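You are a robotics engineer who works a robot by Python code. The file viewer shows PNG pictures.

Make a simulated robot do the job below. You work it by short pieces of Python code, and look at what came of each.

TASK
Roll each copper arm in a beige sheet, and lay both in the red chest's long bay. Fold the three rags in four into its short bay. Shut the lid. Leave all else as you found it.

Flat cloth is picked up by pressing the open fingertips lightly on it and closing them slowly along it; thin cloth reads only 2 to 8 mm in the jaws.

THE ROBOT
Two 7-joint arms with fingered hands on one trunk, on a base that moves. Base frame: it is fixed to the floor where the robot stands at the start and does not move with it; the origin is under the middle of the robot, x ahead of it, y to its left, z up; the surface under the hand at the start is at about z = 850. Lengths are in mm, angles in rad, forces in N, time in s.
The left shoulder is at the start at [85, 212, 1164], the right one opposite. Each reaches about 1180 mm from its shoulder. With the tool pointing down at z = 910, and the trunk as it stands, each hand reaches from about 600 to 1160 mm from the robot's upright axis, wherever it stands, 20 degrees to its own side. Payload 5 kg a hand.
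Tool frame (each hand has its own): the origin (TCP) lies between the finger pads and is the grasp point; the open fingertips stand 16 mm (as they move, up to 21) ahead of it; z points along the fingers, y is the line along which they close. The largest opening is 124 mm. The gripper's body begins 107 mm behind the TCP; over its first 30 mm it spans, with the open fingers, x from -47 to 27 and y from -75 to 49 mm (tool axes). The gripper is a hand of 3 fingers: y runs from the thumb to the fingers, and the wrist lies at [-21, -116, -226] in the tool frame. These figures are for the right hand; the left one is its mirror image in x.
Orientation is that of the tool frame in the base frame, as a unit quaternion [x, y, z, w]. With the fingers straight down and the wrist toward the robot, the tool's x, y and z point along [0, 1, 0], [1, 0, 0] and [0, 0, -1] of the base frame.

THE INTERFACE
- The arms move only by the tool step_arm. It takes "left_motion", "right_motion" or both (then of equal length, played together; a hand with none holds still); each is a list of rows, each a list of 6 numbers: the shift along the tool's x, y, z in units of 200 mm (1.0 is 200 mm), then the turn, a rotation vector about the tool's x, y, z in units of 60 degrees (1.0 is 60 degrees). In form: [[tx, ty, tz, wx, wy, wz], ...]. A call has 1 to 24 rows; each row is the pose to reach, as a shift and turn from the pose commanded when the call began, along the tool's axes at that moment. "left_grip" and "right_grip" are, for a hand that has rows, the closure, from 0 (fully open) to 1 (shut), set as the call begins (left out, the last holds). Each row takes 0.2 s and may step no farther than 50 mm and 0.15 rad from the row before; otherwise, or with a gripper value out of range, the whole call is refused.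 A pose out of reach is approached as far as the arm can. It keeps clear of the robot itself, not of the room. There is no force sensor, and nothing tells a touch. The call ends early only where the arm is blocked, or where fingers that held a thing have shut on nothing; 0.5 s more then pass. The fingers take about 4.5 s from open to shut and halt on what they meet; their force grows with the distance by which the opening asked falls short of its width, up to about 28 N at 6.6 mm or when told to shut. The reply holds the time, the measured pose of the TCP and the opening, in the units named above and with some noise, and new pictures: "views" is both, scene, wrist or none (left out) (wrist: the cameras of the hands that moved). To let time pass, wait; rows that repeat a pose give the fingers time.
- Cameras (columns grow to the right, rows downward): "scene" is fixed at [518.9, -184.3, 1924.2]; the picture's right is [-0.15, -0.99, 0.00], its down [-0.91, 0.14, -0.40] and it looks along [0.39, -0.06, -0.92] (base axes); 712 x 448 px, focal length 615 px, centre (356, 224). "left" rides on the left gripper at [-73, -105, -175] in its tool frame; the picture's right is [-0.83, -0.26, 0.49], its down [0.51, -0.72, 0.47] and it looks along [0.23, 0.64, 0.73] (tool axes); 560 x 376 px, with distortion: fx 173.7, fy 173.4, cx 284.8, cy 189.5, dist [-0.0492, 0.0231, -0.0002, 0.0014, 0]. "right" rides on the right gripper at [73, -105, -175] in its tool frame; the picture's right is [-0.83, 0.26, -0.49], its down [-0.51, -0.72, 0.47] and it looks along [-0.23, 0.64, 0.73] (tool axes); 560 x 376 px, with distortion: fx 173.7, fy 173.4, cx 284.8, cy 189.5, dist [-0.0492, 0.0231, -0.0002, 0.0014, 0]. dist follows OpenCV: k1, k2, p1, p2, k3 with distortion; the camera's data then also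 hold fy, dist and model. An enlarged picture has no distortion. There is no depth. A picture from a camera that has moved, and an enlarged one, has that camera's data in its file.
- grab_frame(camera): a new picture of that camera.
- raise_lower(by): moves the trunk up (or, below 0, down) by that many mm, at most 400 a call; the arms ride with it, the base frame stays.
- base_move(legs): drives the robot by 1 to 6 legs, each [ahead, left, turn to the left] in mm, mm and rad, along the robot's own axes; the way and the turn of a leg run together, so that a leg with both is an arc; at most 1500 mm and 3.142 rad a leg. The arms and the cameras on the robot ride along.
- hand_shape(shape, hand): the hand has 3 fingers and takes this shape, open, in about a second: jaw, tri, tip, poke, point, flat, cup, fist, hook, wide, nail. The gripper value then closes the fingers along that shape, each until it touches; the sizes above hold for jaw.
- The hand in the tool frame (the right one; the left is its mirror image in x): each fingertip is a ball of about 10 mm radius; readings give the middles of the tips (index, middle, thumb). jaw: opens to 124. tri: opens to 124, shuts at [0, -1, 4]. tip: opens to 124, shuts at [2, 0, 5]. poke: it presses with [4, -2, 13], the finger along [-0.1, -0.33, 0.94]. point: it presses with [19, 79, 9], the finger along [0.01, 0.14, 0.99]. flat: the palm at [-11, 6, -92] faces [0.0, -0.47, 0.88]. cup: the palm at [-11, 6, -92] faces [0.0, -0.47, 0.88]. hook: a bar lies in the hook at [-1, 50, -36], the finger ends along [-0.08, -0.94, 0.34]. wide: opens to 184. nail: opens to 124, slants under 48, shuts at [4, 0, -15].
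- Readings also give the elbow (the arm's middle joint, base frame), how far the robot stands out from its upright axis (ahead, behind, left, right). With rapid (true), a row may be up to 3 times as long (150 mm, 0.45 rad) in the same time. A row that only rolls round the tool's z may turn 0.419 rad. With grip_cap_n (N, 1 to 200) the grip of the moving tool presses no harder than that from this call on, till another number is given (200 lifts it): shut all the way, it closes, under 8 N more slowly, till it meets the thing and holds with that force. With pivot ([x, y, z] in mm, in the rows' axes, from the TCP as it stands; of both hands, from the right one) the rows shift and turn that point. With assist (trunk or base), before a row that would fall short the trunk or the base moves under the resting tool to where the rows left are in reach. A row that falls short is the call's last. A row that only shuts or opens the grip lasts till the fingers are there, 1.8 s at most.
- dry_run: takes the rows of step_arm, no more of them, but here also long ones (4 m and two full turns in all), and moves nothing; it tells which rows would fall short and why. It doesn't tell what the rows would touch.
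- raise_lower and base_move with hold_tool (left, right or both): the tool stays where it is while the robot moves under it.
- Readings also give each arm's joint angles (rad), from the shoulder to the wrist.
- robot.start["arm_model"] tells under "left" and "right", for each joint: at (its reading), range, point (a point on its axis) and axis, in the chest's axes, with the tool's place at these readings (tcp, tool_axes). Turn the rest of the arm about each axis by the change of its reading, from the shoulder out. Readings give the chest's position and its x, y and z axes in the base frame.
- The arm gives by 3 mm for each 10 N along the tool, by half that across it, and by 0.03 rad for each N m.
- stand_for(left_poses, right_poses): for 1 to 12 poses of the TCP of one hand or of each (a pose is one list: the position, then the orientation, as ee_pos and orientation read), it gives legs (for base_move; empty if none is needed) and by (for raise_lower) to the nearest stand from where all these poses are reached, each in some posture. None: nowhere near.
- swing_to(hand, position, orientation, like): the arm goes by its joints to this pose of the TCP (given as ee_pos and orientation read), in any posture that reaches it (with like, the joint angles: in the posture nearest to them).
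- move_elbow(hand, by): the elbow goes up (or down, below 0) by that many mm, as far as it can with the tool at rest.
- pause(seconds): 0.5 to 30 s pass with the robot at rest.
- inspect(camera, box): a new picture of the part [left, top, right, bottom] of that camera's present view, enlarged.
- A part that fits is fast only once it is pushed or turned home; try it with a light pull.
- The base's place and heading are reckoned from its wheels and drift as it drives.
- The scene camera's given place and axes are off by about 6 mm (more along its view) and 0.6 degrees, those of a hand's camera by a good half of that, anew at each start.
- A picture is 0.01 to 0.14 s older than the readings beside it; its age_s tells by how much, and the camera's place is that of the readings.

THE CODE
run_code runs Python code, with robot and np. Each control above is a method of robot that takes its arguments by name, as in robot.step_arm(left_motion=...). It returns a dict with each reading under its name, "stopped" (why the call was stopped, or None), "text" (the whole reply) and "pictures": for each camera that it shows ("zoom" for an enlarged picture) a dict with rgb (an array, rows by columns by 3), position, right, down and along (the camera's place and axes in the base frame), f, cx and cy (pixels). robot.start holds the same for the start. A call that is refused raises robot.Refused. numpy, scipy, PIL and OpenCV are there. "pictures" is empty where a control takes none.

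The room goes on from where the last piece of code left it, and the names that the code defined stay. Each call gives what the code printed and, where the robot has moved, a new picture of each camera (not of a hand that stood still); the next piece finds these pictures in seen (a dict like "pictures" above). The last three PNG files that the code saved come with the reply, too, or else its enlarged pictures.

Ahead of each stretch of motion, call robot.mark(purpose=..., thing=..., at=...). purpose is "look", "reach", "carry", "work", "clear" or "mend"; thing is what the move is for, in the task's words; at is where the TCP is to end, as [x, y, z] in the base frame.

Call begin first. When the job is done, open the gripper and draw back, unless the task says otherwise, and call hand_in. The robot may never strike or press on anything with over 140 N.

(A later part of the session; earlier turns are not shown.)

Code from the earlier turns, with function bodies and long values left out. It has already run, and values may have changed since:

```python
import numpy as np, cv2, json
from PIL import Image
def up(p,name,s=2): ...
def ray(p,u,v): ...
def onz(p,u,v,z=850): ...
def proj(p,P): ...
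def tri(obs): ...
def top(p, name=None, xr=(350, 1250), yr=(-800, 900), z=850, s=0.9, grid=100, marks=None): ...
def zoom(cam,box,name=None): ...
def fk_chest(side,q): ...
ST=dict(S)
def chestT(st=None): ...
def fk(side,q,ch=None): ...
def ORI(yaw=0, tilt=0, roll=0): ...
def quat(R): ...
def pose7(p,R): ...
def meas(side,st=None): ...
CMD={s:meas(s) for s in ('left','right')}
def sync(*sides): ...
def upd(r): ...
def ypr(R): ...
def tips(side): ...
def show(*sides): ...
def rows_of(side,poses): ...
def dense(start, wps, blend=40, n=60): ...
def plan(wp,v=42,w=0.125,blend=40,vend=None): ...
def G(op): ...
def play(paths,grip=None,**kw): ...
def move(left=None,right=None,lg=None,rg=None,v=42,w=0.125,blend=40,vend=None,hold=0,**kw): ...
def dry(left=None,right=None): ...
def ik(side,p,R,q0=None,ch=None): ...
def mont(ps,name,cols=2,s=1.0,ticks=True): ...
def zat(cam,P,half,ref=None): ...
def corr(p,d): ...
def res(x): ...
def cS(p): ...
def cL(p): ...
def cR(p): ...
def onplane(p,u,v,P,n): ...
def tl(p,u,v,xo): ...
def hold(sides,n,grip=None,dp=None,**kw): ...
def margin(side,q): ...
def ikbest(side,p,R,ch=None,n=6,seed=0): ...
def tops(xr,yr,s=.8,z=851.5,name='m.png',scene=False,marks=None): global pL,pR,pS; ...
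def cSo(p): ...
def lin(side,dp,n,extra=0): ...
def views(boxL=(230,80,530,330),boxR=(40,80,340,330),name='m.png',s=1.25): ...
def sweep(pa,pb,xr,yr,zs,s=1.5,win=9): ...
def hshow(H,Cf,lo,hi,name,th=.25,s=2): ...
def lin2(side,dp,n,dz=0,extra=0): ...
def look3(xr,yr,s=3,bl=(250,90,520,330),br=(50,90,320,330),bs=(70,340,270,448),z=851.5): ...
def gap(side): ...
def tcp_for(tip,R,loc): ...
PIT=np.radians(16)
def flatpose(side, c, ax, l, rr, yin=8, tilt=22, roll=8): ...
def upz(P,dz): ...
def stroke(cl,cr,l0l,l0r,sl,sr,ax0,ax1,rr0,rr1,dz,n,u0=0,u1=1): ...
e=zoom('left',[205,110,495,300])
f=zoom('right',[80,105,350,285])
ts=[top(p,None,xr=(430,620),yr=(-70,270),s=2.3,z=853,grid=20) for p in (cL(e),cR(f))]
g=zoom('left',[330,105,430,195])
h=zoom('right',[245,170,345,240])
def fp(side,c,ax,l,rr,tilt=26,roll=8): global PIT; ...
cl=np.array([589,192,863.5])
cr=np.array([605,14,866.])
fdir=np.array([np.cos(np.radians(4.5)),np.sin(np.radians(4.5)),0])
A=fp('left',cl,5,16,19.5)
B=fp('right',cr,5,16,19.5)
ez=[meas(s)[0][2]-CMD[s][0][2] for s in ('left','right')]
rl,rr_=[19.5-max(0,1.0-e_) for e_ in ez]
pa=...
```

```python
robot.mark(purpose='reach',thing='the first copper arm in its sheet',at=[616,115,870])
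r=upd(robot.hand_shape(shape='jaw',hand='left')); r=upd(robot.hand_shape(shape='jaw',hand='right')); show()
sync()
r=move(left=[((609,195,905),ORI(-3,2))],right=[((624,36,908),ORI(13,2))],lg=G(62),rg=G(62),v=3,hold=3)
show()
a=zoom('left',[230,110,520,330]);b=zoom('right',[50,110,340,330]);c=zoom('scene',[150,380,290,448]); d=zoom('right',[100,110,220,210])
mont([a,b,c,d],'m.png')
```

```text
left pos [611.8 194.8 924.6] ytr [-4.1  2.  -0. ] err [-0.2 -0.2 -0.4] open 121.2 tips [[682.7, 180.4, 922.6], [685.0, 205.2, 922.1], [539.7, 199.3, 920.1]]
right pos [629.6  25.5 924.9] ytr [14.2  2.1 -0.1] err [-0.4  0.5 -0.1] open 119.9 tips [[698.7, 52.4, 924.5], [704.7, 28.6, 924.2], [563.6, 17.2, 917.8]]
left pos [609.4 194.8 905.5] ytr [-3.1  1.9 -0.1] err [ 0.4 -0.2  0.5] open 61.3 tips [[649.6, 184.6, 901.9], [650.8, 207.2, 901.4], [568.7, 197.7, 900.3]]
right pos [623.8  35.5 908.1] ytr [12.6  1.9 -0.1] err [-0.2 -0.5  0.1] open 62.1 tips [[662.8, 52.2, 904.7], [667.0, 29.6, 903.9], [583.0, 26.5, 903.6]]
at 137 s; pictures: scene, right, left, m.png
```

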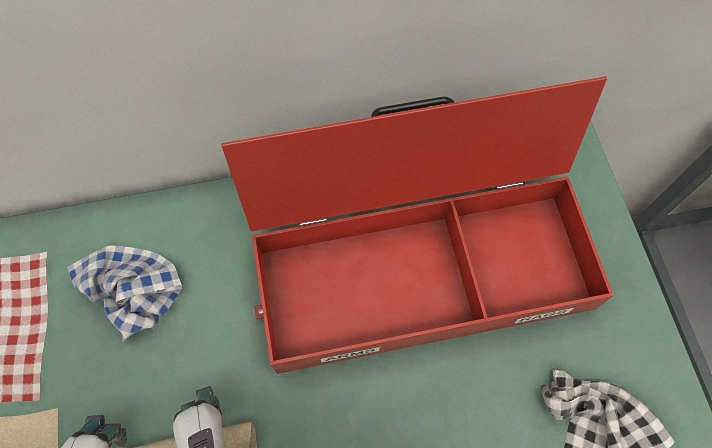

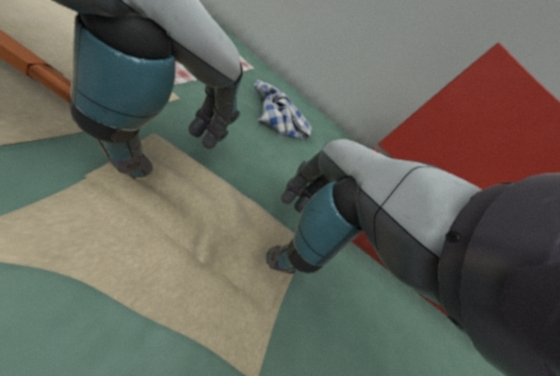

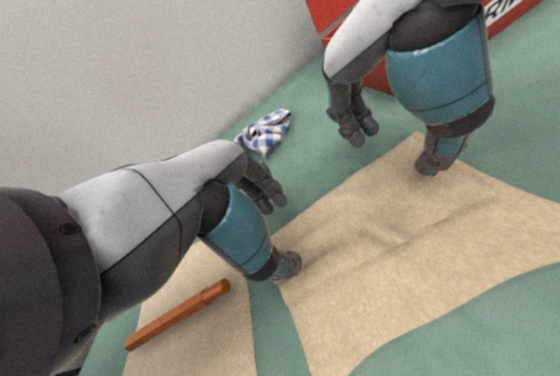

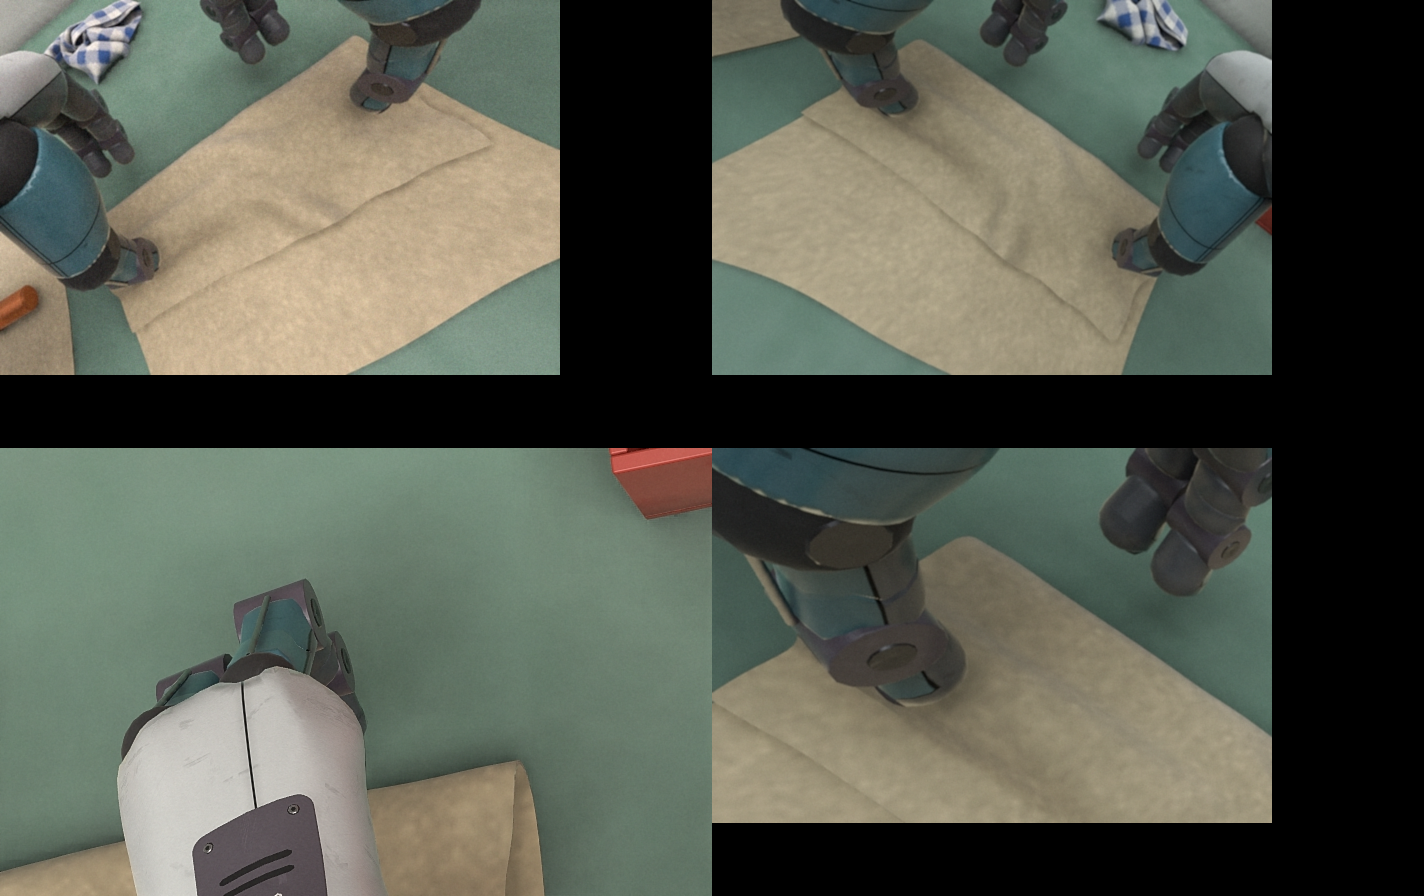

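```python
r=move(left=[((600,195,893),ORI(-3,2)),((600,195,868),ORI(-3,2))],right=[((614,36,896),ORI(13,2)),((614,36,871.5),ORI(13,2))],v=12,blend=6)
show()
r=hold(['left','right'],8,{'left':1,'right':1},grip_cap_n=200)
show(); print(ST['left_fingertips'],ST['right_fingertips'],gap('left'),gap('right'))
views((230,100,540,340),(40,100,350,340));
```

```text
left pos [600.4 195.2 868.5] ytr [-3.1  2.  -0. ] err [0.4 0.2 0.5] open 61.3 tips [[640.6, 185.0, 864.9], [641.8, 207.6, 864.4], [559.8, 198.1, 863.3]]
right pos [613.9  35.7 872. ] ytr [12.5  1.9 -0.1] err [-0.1 -0.3  0.5] open 61.6 tips [[651.4, 52.2, 868.4], [657.1, 29.7, 867.8], [573.1, 26.7, 867.5]]
left pos [600.5 195.4 872.8] ytr [-3.   2.2 -0. ] err [0.5 0.4 4.8] open 17.6 tips [[617.1, 187.0, 868.7], [615.0, 210.0, 868.7], [573.3, 196.5, 867.6]]
right pos [613.9  35.5 875.9] ytr [12.4  2.  -0.1] err [-0.1 -0.5  4.4] open 10.8 tips [[626.8, 45.7, 871.2], [629.4, 23.9, 869.5], [588.4, 32.0, 871.0]]
[[-7.5, 16.8, 4.7], [15.3, 13.6, 4.6], [-0.3, -27.4, 4.2]] [[7.2, 14.6, 5.2], [-14.6, 12.4, 6.9], [2.1, -25.8, 4.0]] [44.8 43.9] [40.7 41.8]
at 143 s; pictures: scene, right, left, m.png
```

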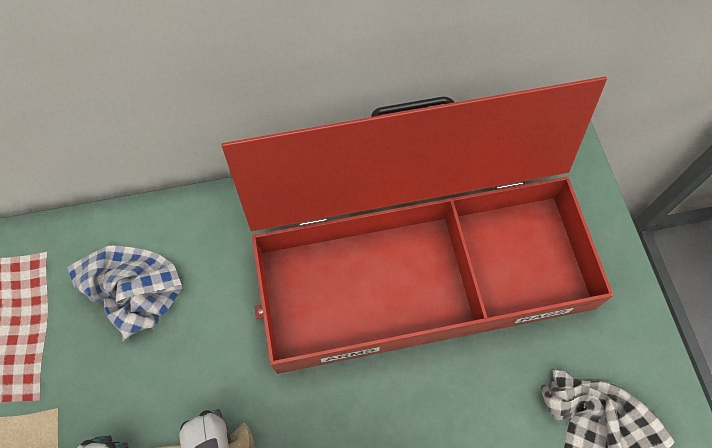

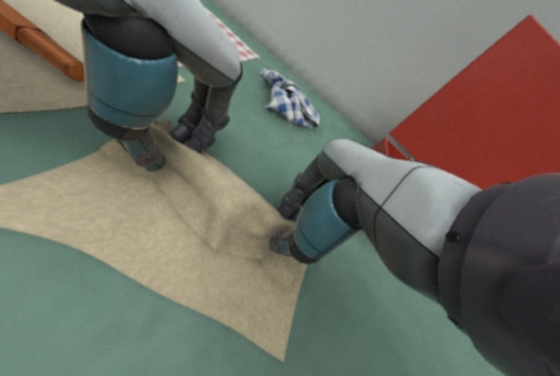

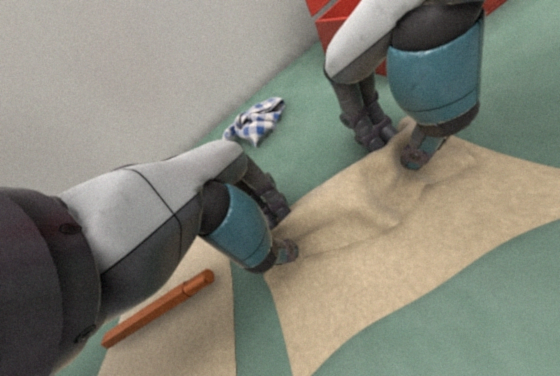

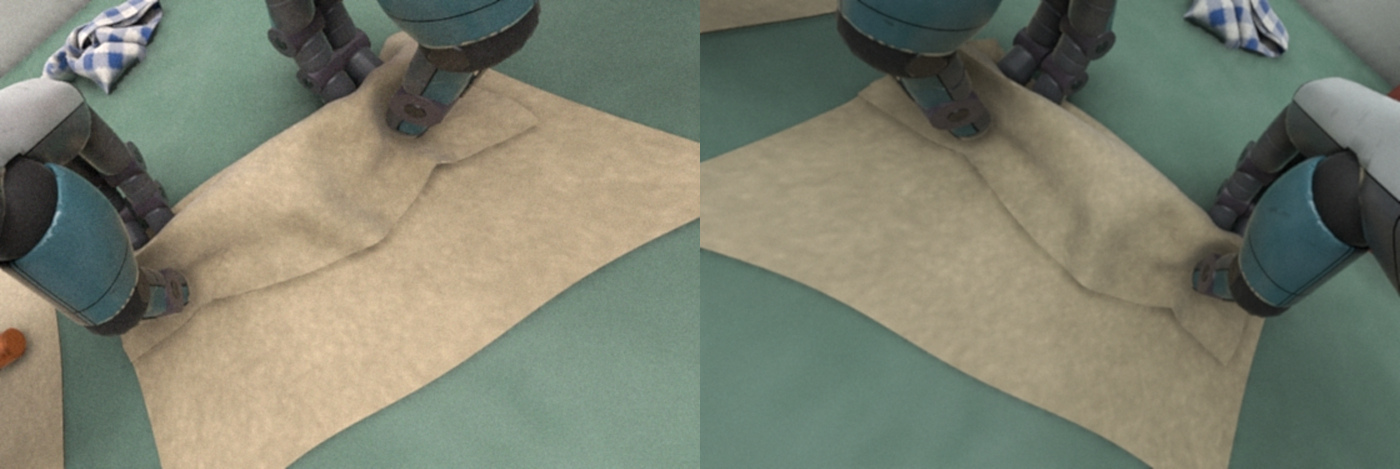

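```python
robot.mark(purpose='work',thing='the first copper arm, tucking the flap under',at=[592,115,903])
r=move(left=[((598,195,876),ORI(-3,2)),((590,194,900),ORI(-3,8))],right=[((612,36,879.5),ORI(13,2)),((604,35,903.5),ORI(13,8))],v=6,w=.04,blend=5)
show(); print(ST['left_fingertips'],ST['right_fingertips'],gap('left'),gap('right'))
views((230,100,540,340),(40,100,350,340));
```

```text
left pos [590.2 194.3 900.4] ytr [-3.2  7.9  0.2] err [0.2 0.3 0.4] open 0.0 tips [[595.8, 185.0, 895.7], [591.8, 211.0, 896.2], [578.3, 194.2, 895.2]]
right pos [604.2  35.  902.4] ytr [12.9  8.   0.1] err [ 0.2  0.  -1.1] open 0.0 tips [[608.3, 43.4, 897.9], [606.2, 19.7, 898.5], [592.8, 33.7, 897.2]]
[[-9.0, 5.4, 5.5], [16.7, 0.1, 4.3], [-0.8, -12.5, 3.5]] [[7.3, 5.2, 5.3], [-15.4, -2.0, 3.6], [1.3, -12.0, 3.6]] [19.8 21.6] [18.3 19.5]
at 146 s; pictures: scene, right, left, m.png
```

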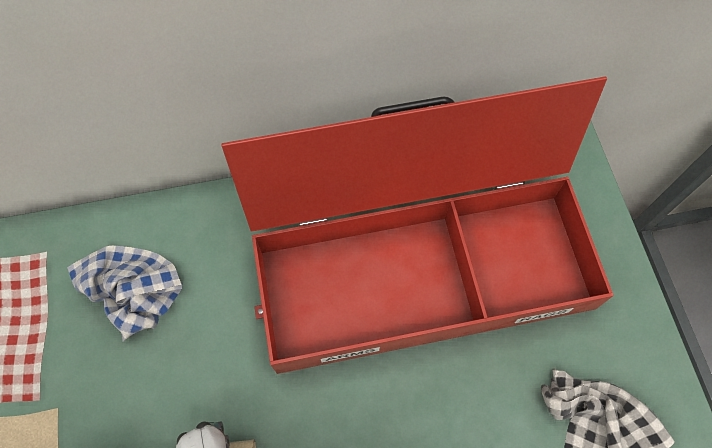

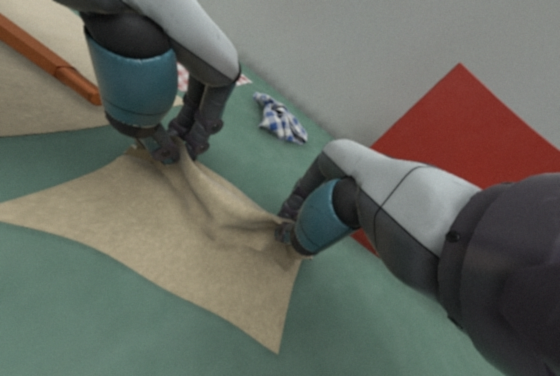

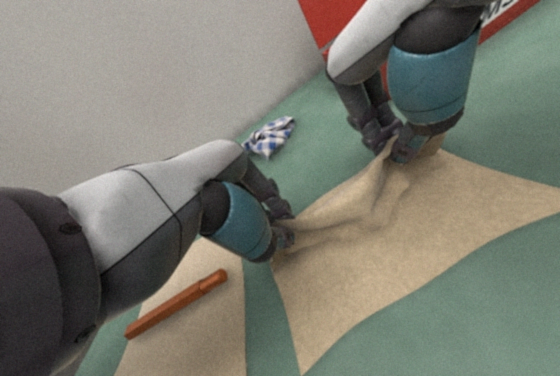

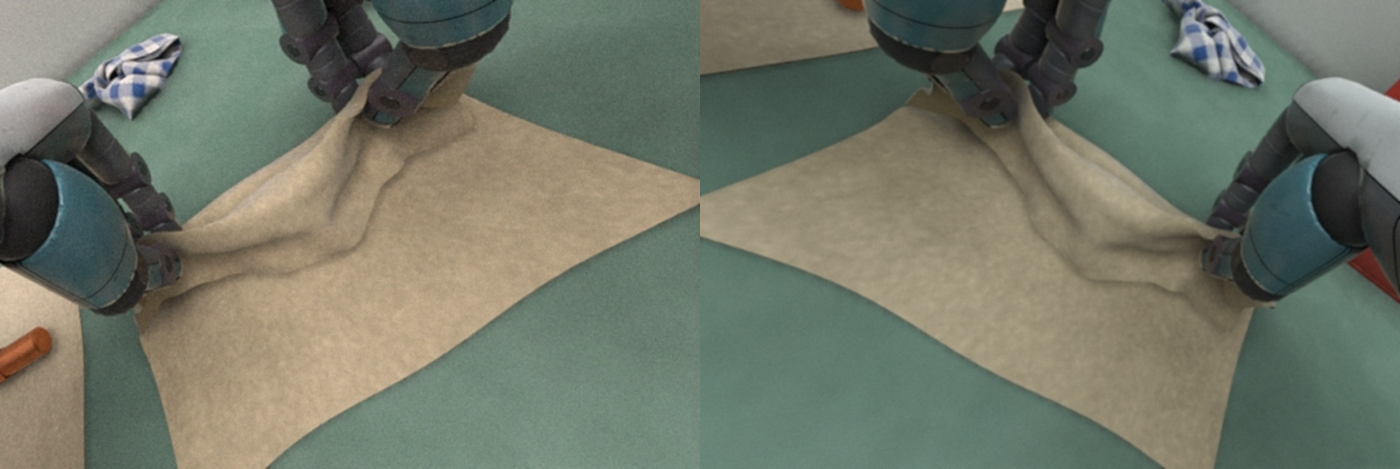

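```python
a=zoom('left',[235,110,520,330]);b=zoom('right',[50,110,335,330]);c=zoom('right',[105,115,215,205]);d=zoom('left',[355,115,465,205])
ts=[top(p,None,xr=(480,680),yr=(-40,280),s=2.3,z=853,grid=20) for p in (cL(a),cR(b))]
mont(ts+[c,d],'m.png')
```

```text
at 148 s; pictures: m.png
```

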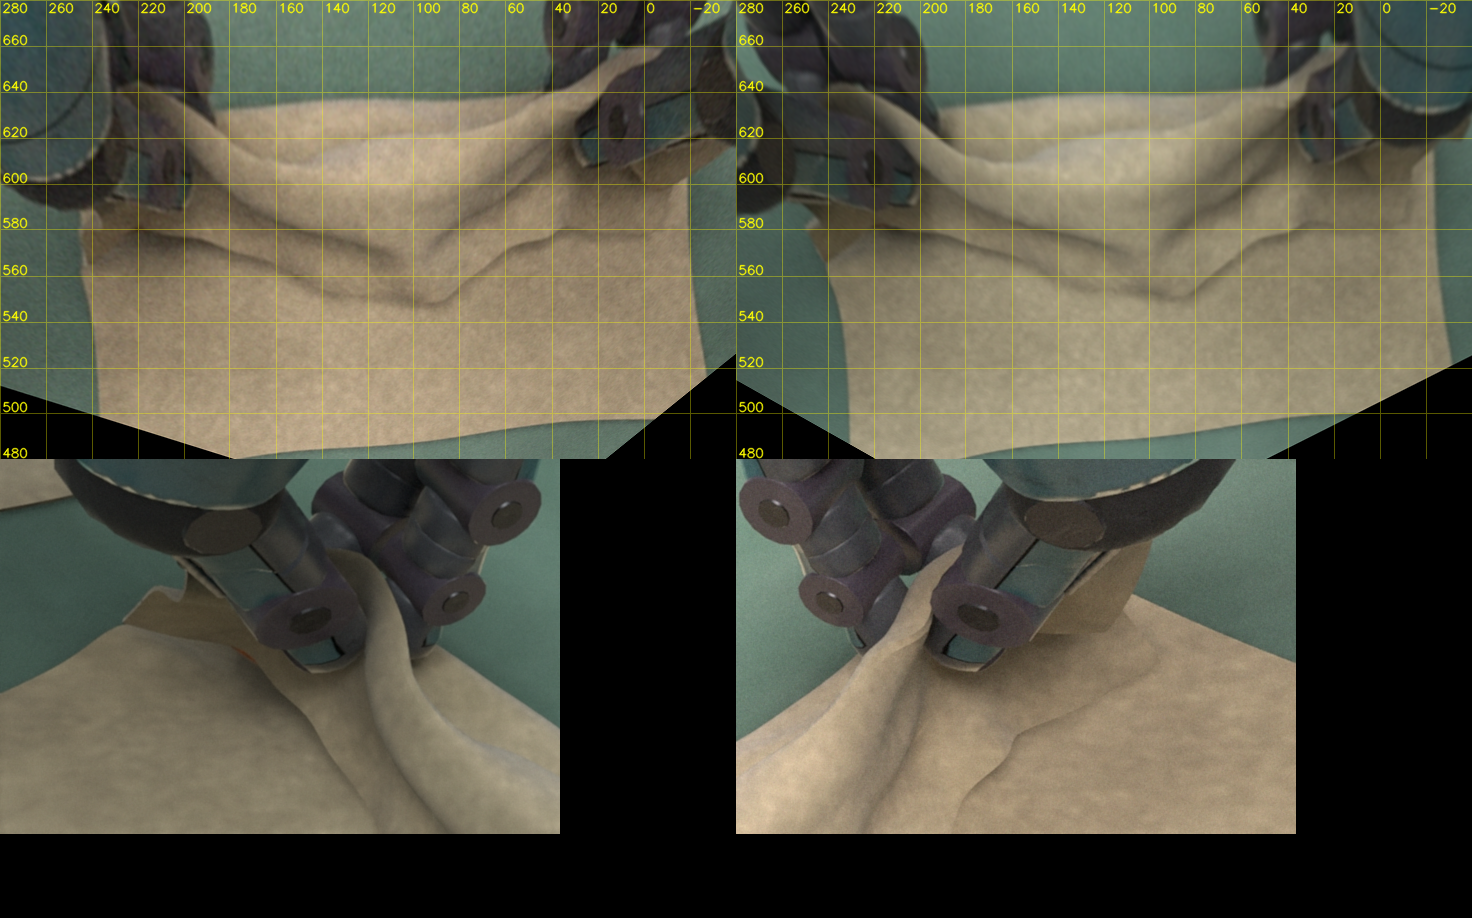

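```python
r=move(left=[((592,201,918),ORI(-3,4))],right=[((606,28,921),ORI(13,4))],v=6,w=.04)
show(); print(gap('left'),gap('right'))
a,b=views((230,100,540,340),(40,100,350,340));
```

```text
left pos [592.  200.5 918.5] ytr [-3.   4.1  0.1] err [ 0.  -0.5  0.5] open 0.0 tips [[597.3, 189.8, 913.6], [592.4, 216.2, 915.4], [580.3, 199.4, 914.2]]
right pos [605.8  28.8 919.5] ytr [12.7  3.9 -0.1] err [-0.2  0.8 -1.5] open 0.0 tips [[607.7, 40.6, 914.8], [608.1, 15.1, 915.1], [595.4, 28.5, 915.5]]
[19.5 20.8] [17.3 18.5]
at 150 s; pictures: scene, right, left, m.png
```

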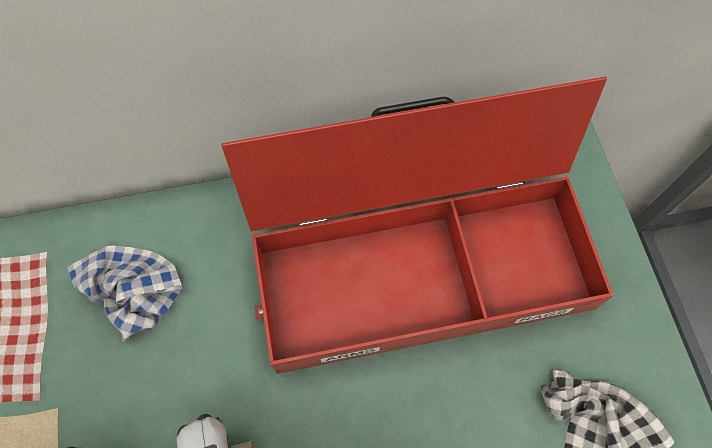

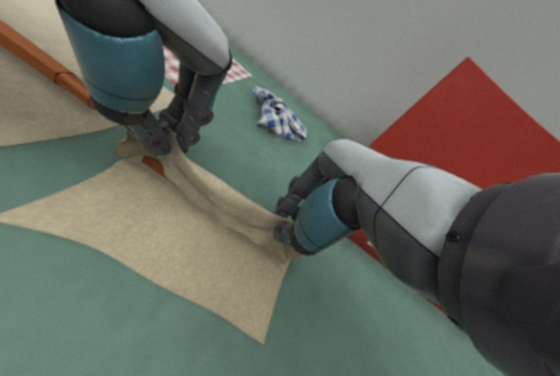

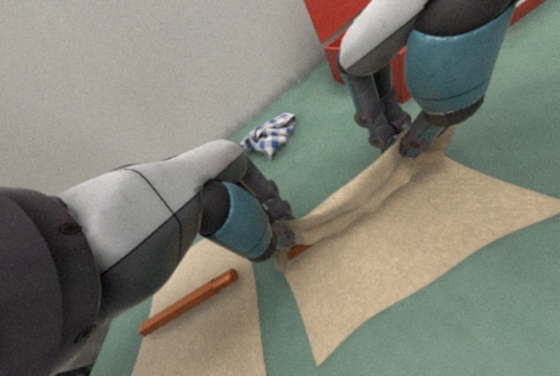

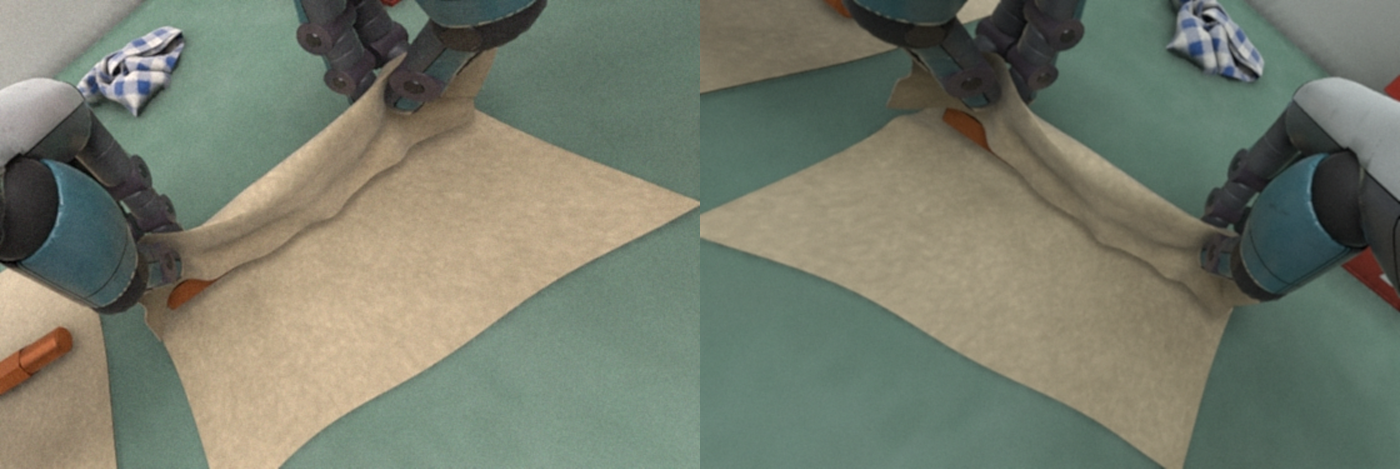

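```python
a=zoom('left',[240,195,350,290]);b=zoom('right',[110,125,220,215]);c=zoom('left',[300,130,470,260]);d=zoom('right',[150,150,320,280])
mont([a,b,c,d],'m2.png',s=1.2)
tops((480,700),(-40,280),s=2.3,z=853)
```

```text
at 154 s; pictures: m2.png, m.png
```

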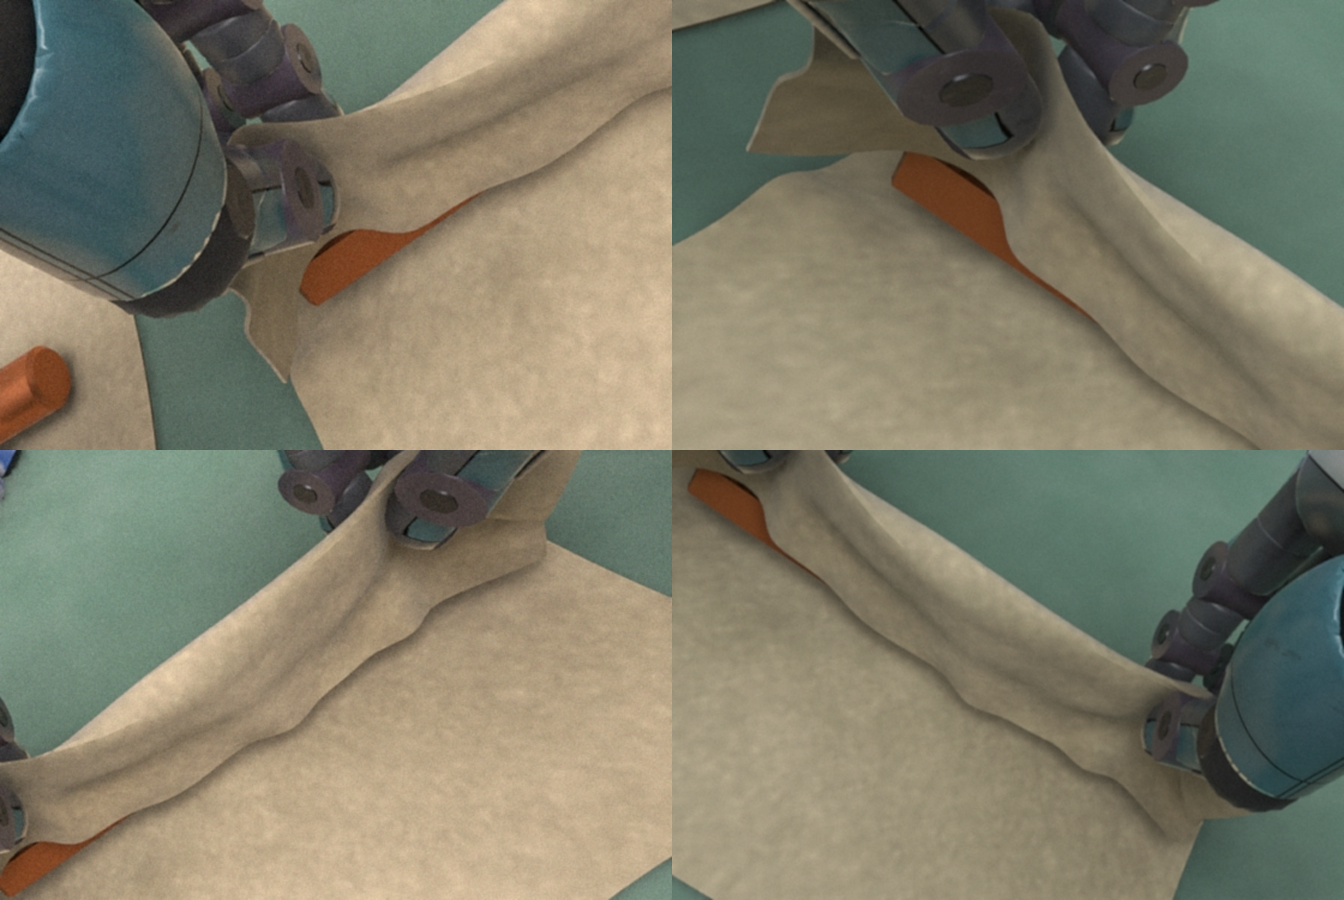

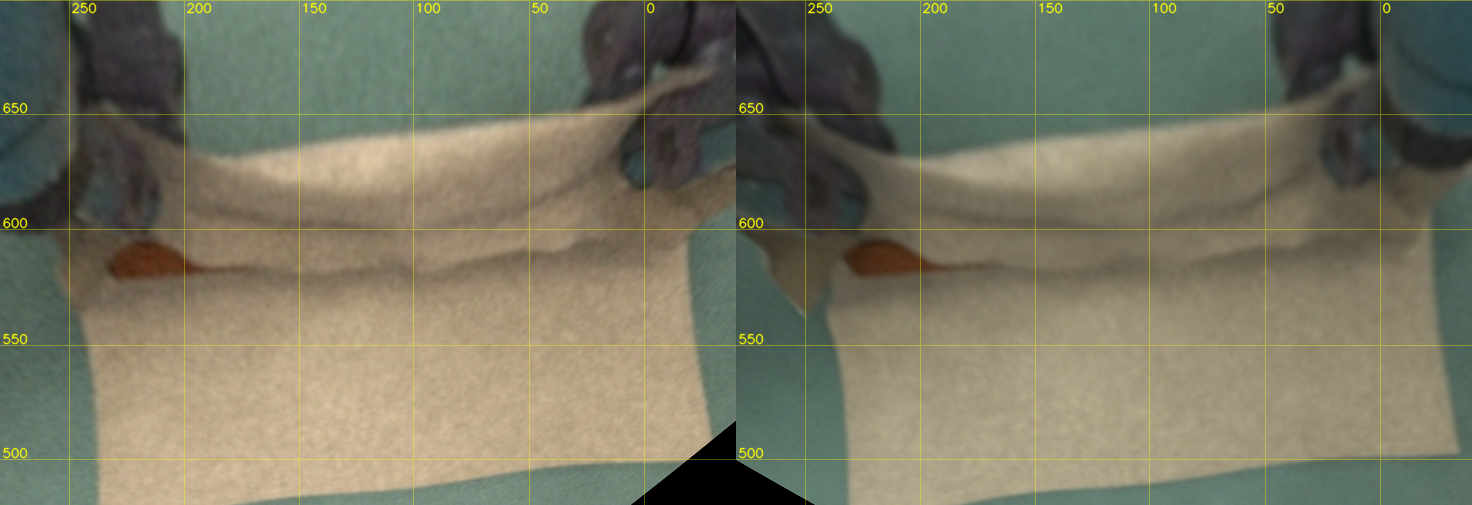

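```python
robot.mark(purpose='mend',thing='the first copper arm in its sheet',at=[640,115,889])
sync()
def rel(c,ax,pts,R,loc):
    a=np.radians(ax); f=np.array([np.cos(a),np.sin(a),0])
    return [(tcp_for(np.array(c,float)+f*p[0]+[0,0,p[1]],R,loc),R) for p in pts]
cl=np.array([588,203,863.5]); cr=np.array([603,30,865.])
RLh=ORI(-3,0); RRh=ORI(12,0)
pts=[(-33,36),(-33,26),(-23,12),(-10,19.5),(5,21),(19,22),(38,21),(50,20.5)]
r=move(left=rel(cl,4.5,pts[:3],RLh,[4,3,4.5]),right=rel(cr,4.5,pts[:3],RRh,[-4,2,4.5]),v=8,blend=6); show()
a,b=views((230,100,540,340),(40,100,350,340),name='m2.png');
r=move(left=rel(cl,4.5,pts[3:],RLh,[4,3,4.5]),right=rel(cr,4.5,pts[3:],RRh,[-4,2,4.5]),v=6,blend=4); show(); print(gap('left'),gap('right'))
a,b=views((230,100,540,340),(40,100,350,340));
```

```text
left pos [560.5 197.6 881.8] ytr [-3.   0.2  0.3] err [-1.4  0.2  1.8] open 0.0 tips [[565.0, 187.1, 877.1], [560.7, 213.3, 878.8], [548.5, 196.5, 878.3]]
right pos [576.   31.5 886.1] ytr [11.8  0.4  0.3] err [-1.3 -0.2  4.6] open 0.0 tips [[577.8, 43.2, 881.2], [577.8, 17.7, 881.6], [565.3, 31.3, 882.7]]
left pos [634.7 203.5 890.4] ytr [-2.9 -0.   0.3] err [0.1 0.4 1.9] open 0.0 tips [[639.2, 193.0, 885.6], [634.9, 219.2, 887.4], [622.7, 202.4, 886.9]]
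right pos [649.2  37.2 892.2] ytr [11.8  0.   0.2] err [-0.9 -0.2  2.2] open 0.0 tips [[650.9, 48.9, 887.2], [651.0, 23.4, 887.8], [638.5, 37.0, 888.9]]
[19.  20.8] [17.3 18.5]
at 161 s; pictures: scene, right, left, m2.png, m.png
```

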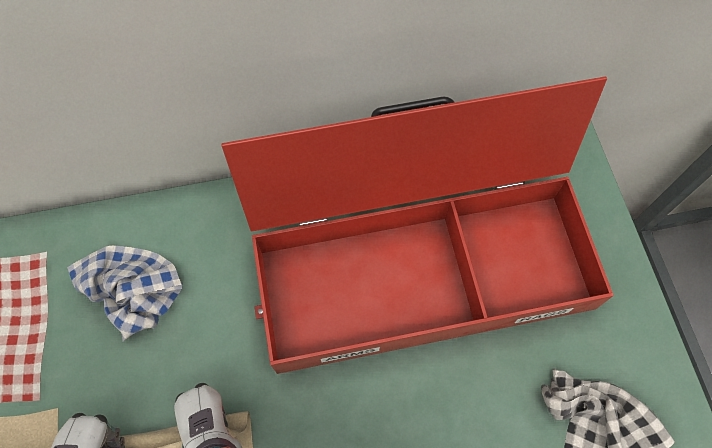

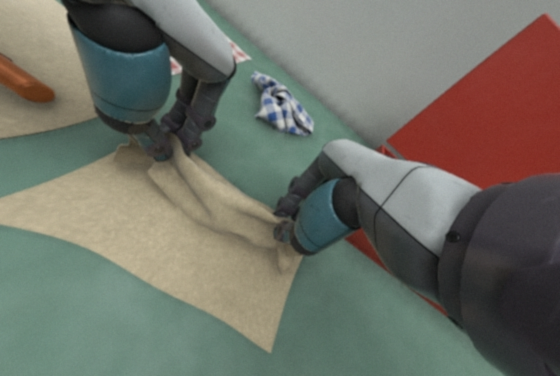

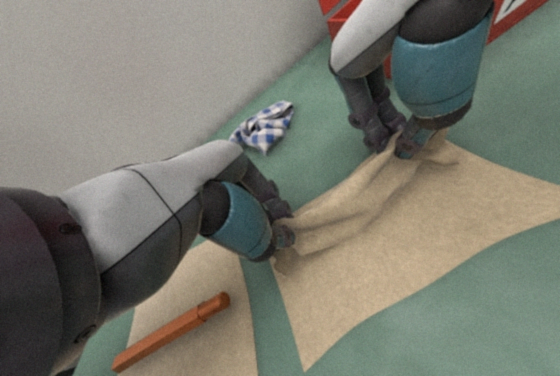

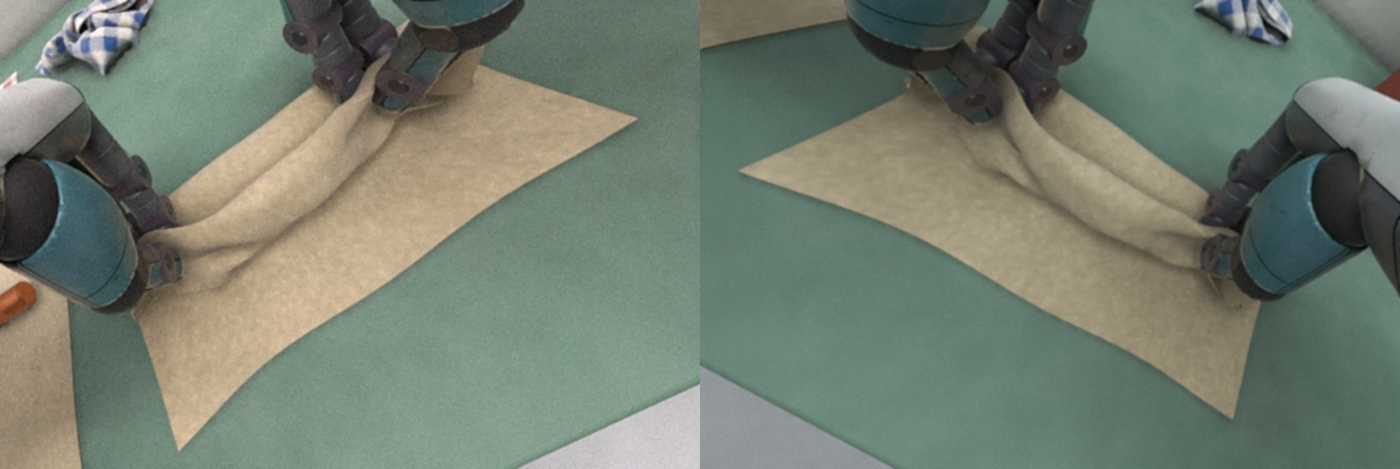

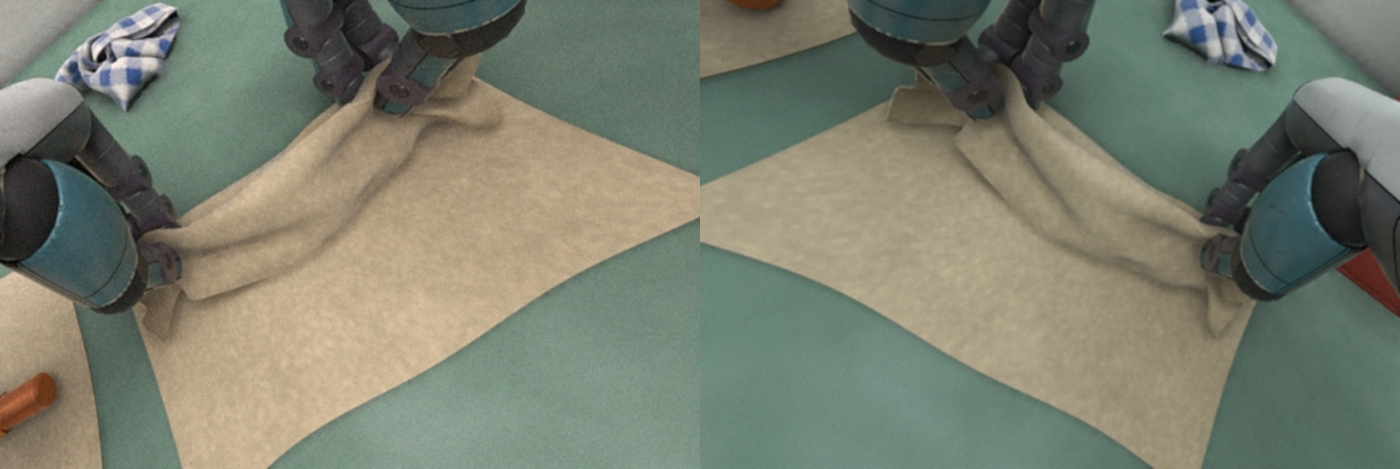

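```python
c=zoom('scene',[70,380,280,448]); Image.fromarray(c['rgb']).save('m2.png')
tops((450,720),(-40,280),s=2.3,z=853,marks=list(tips('left'))+list(tips('right')))
```

```text
at 161 s; pictures: m2.png, m.png
```

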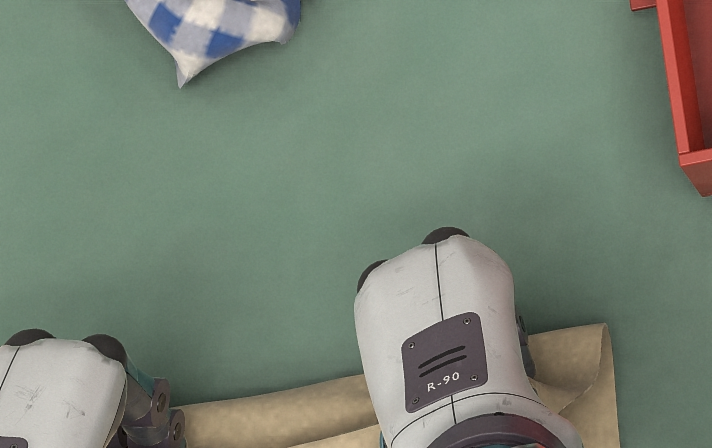

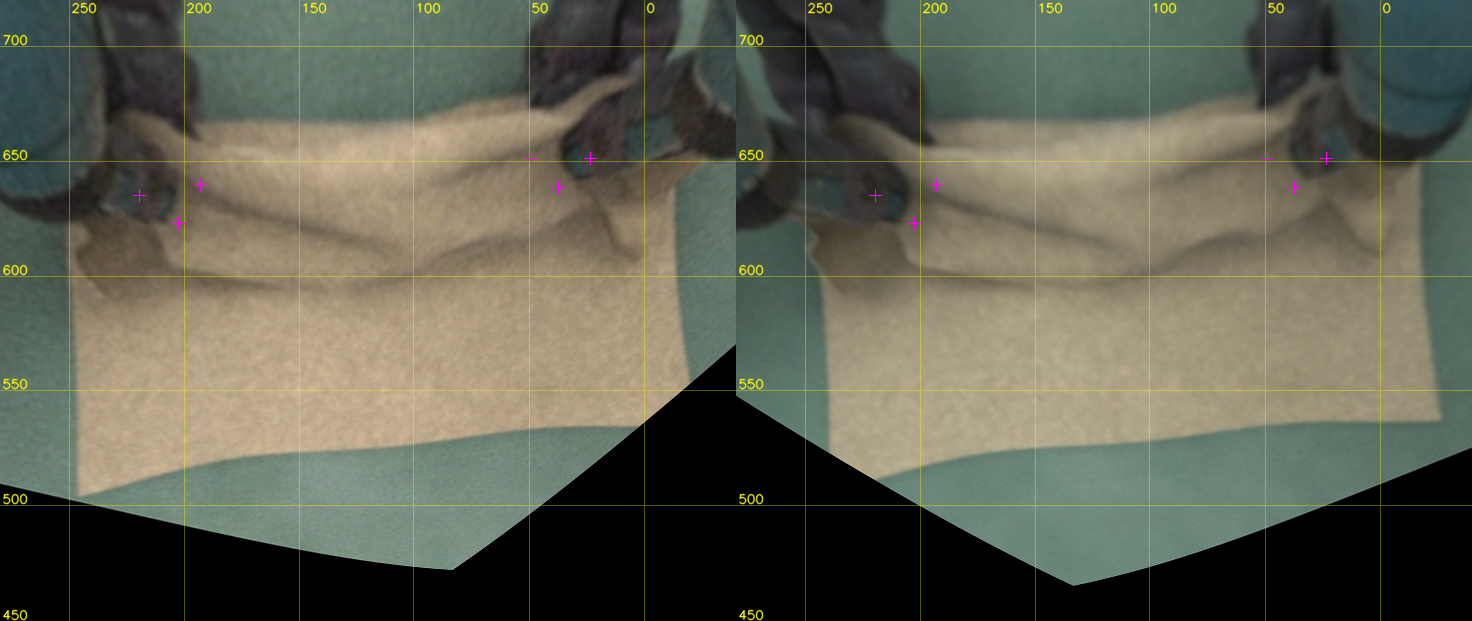

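```python
r=move(left=[((642,204,895),ORI(-3,0)),((668,206,892),ORI(-3,0))],right=[((657,38,897),ORI(12,0)),((682,40,894),ORI(12,0))],v=9,blend=6)
r=move(left=[((684,207,890),ORI(-3,0))],right=[((698,42,892),ORI(12,0))],lg=G(34),rg=G(34),v=3.3)
show()
r=move(left=[((684,207,918),ORI(-3,0)),((640,204,925),ORI(-3,4))],right=[((698,42,920),ORI(12,0)),((654,38,927),ORI(12,4))],v=22,blend=12)
c=zoom('scene',[70,350,280,448]); a=zoom('left',[235,110,520,330]);b=zoom('right',[50,110,335,330]); mont([a,b,c],'m2.png')
tops((480,760),(-40,280),s=2.3,z=853)
```

```text
left pos [684.5 206.7 889.3] ytr [-2.9  0.2  0.3] err [ 0.5 -0.3 -0.7] open 34.3 tips [[710.9, 197.3, 884.3], [712.2, 221.1, 884.6], [657.0, 208.6, 885.8]]
right pos [697.6  41.  892.3] ytr [11.8  0.1  0.2] err [-0.4 -1.   0.3] open 35.6 tips [[722.6, 54.9, 886.9], [727.8, 30.3, 887.6], [670.6, 35.7, 888.3]]
at 166 s; pictures: scene, right, left, m2.png, m.png
```

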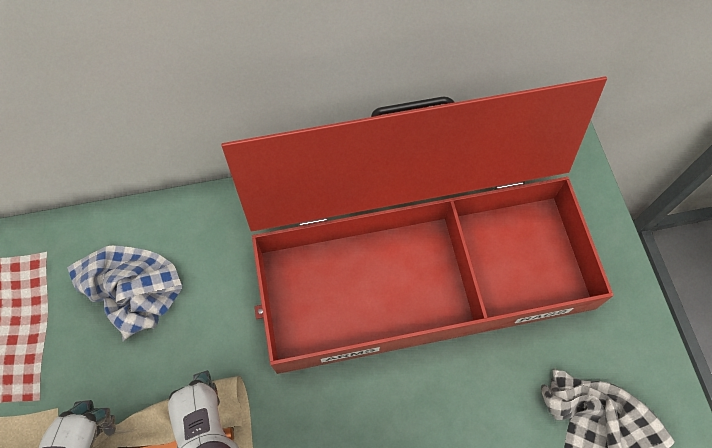

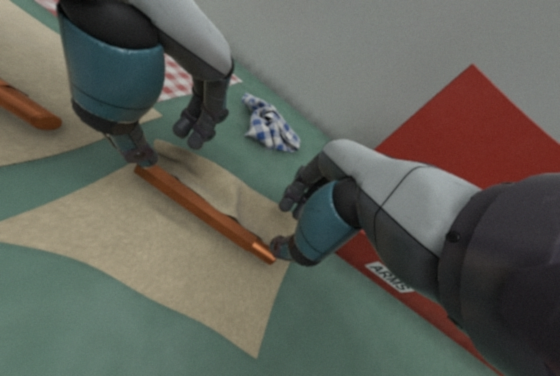

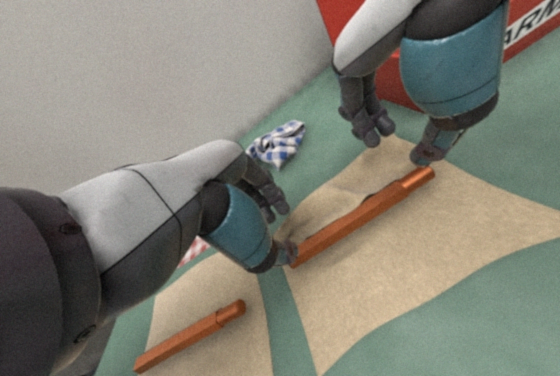

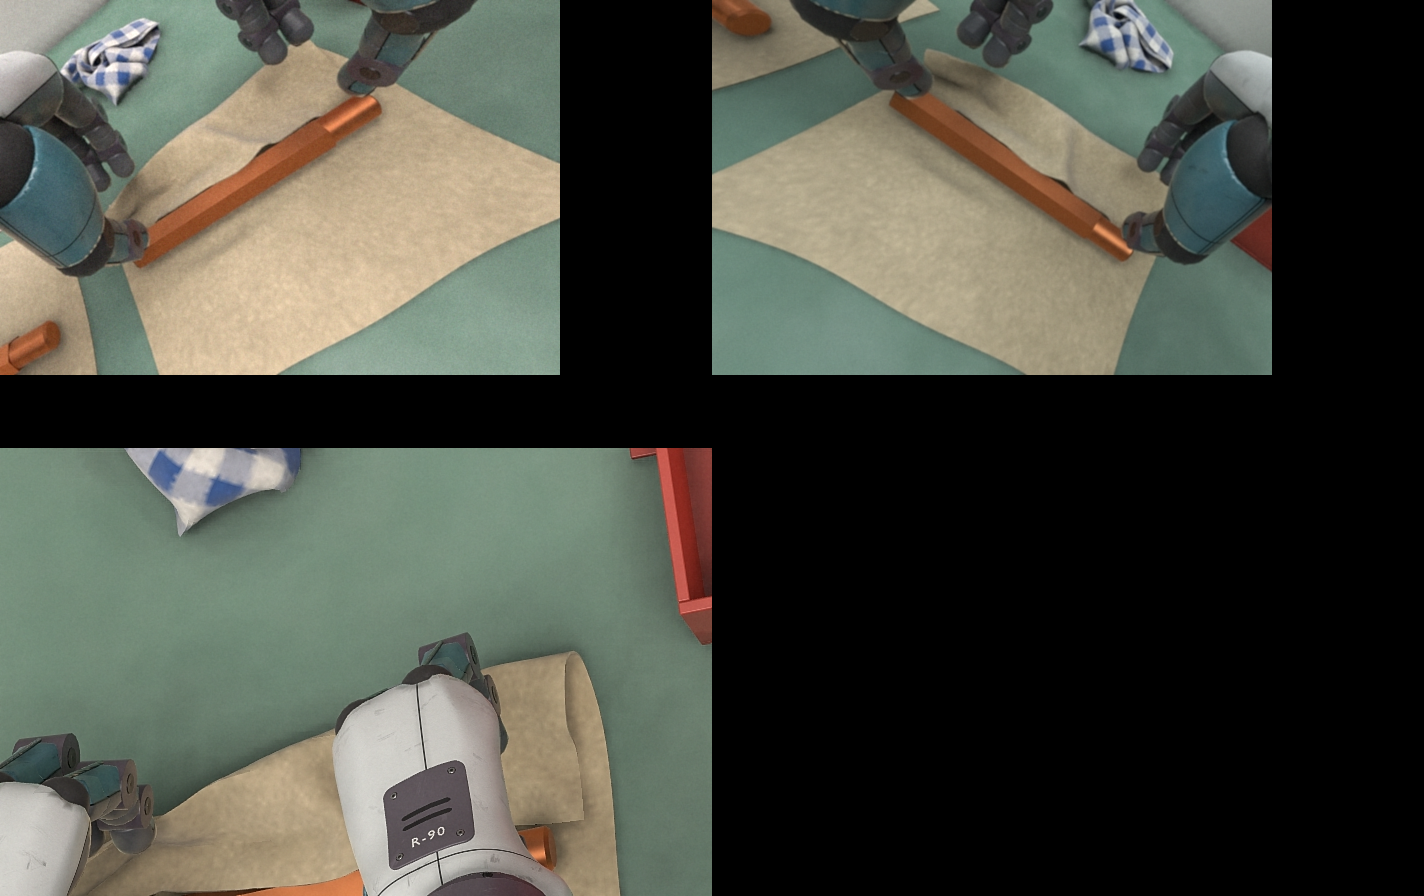

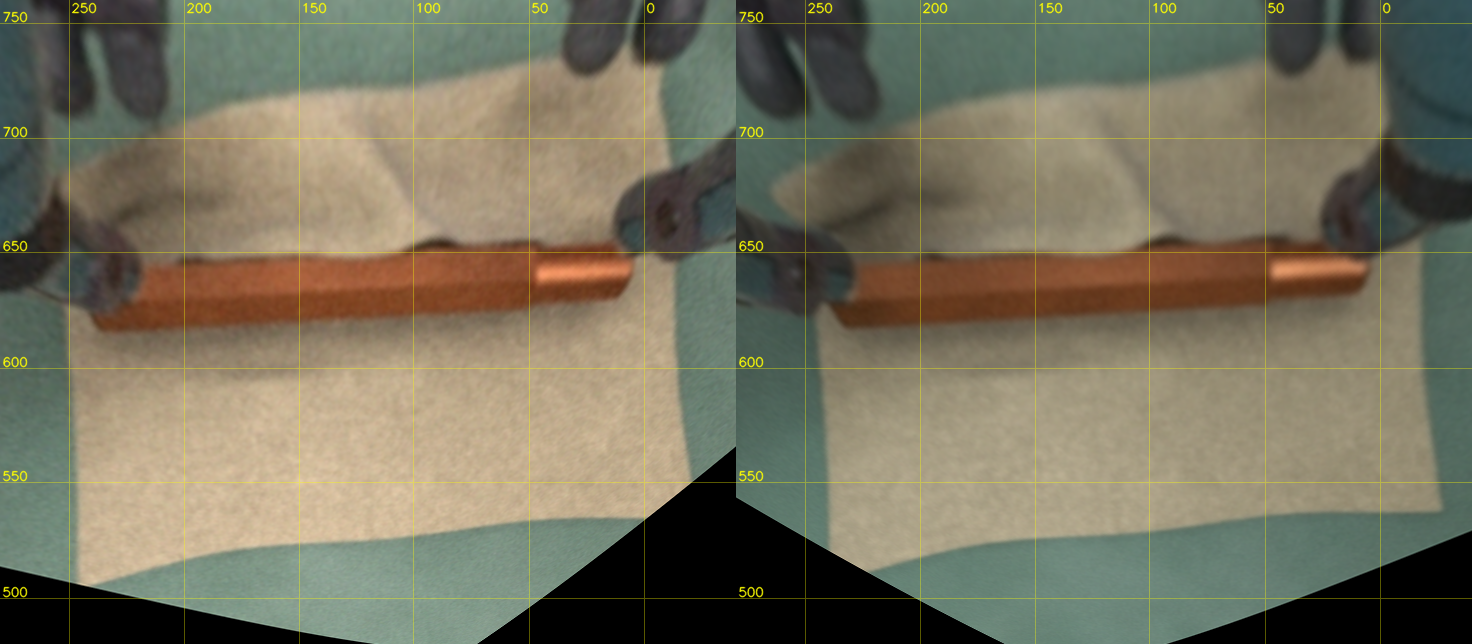

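```python
sync()
def spread(side,thumb,yaw,op,lift):
    # thumb tip fixed; fingers 'lift' mm higher than the thumb
    d=(op+21)/2; zt=3.0+min(op,45)/45*0.7 if op<90 else 3.0; zf=4.8
    t=np.degrees(np.arcsin((lift+zf-zt)/(2*d))); R=ORI(yaw,t)
    return tcp_for(thumb,R,[0,-d,zt]),R
thL=np.array([554,196,860.2]); thR=np.array([563,28,864.2])
robot.mark(purpose='work',thing='the first copper arm, into the fold',at=[625,115,868])
A=spread('left',thL,-3,20,2.5); B=spread('right',thR,10,20,2.5)
r=move(left=[upz(A,35),A],right=[upz(B,35),B],lg=G(20),rg=G(20),v=16,blend=10); show()
def spread_go(o0,o1,n=None,dirL=-3,dirR=10):
    n=n or int(np.ceil((o1-o0)/5.5))
    ops=np.minimum(o0+5.5*np.arange(1,n+1),o1)
    return play({'left':[spread('left',thL,dirL,o,2.5) for o in ops],'right':[spread('right',thR,dirR,o,2.5) for o in ops]},{'left':G(o1),'right':G(o1)})
r=spread_go(20,58); show()
views((230,100,540,340),(40,100,350,340));
```

```text
left pos [573.5 194.5 868.2] ytr [-2.9  5.4 -0.1] err [-0.6 -0.4  2.7] open 19.2 tips [[593.8, 185.1, 864.8], [593.4, 209.2, 864.2], [553.8, 196.3, 863.5]]
right pos [581.5  32.3 871.8] ytr [10.   5.5 -0.2] err [-1.3  0.8  2.3] open 18.6 tips [[599.8, 44.4, 869.3], [603.3, 20.3, 869.3], [561.1, 28.9, 867.4]]
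left pos [592. 193. 868.] ytr [-3.1  2.6 -0.3] err [-1.2 -0.9  2.3] open 62.4 tips [[630.5, 182.8, 865.0], [630.7, 207.2, 864.1], [547.0, 196.1, 862.4]]
right pos [600.5  35.9 872.9] ytr [10.2  3.3  0. ] err [-1.2  1.1  3.2] open 58.6 tips [[637.0, 50.9, 869.8], [642.1, 28.5, 869.4], [561.4, 28.7, 867.1]]
at 171 s; pictures: scene, right, left, m.png
```

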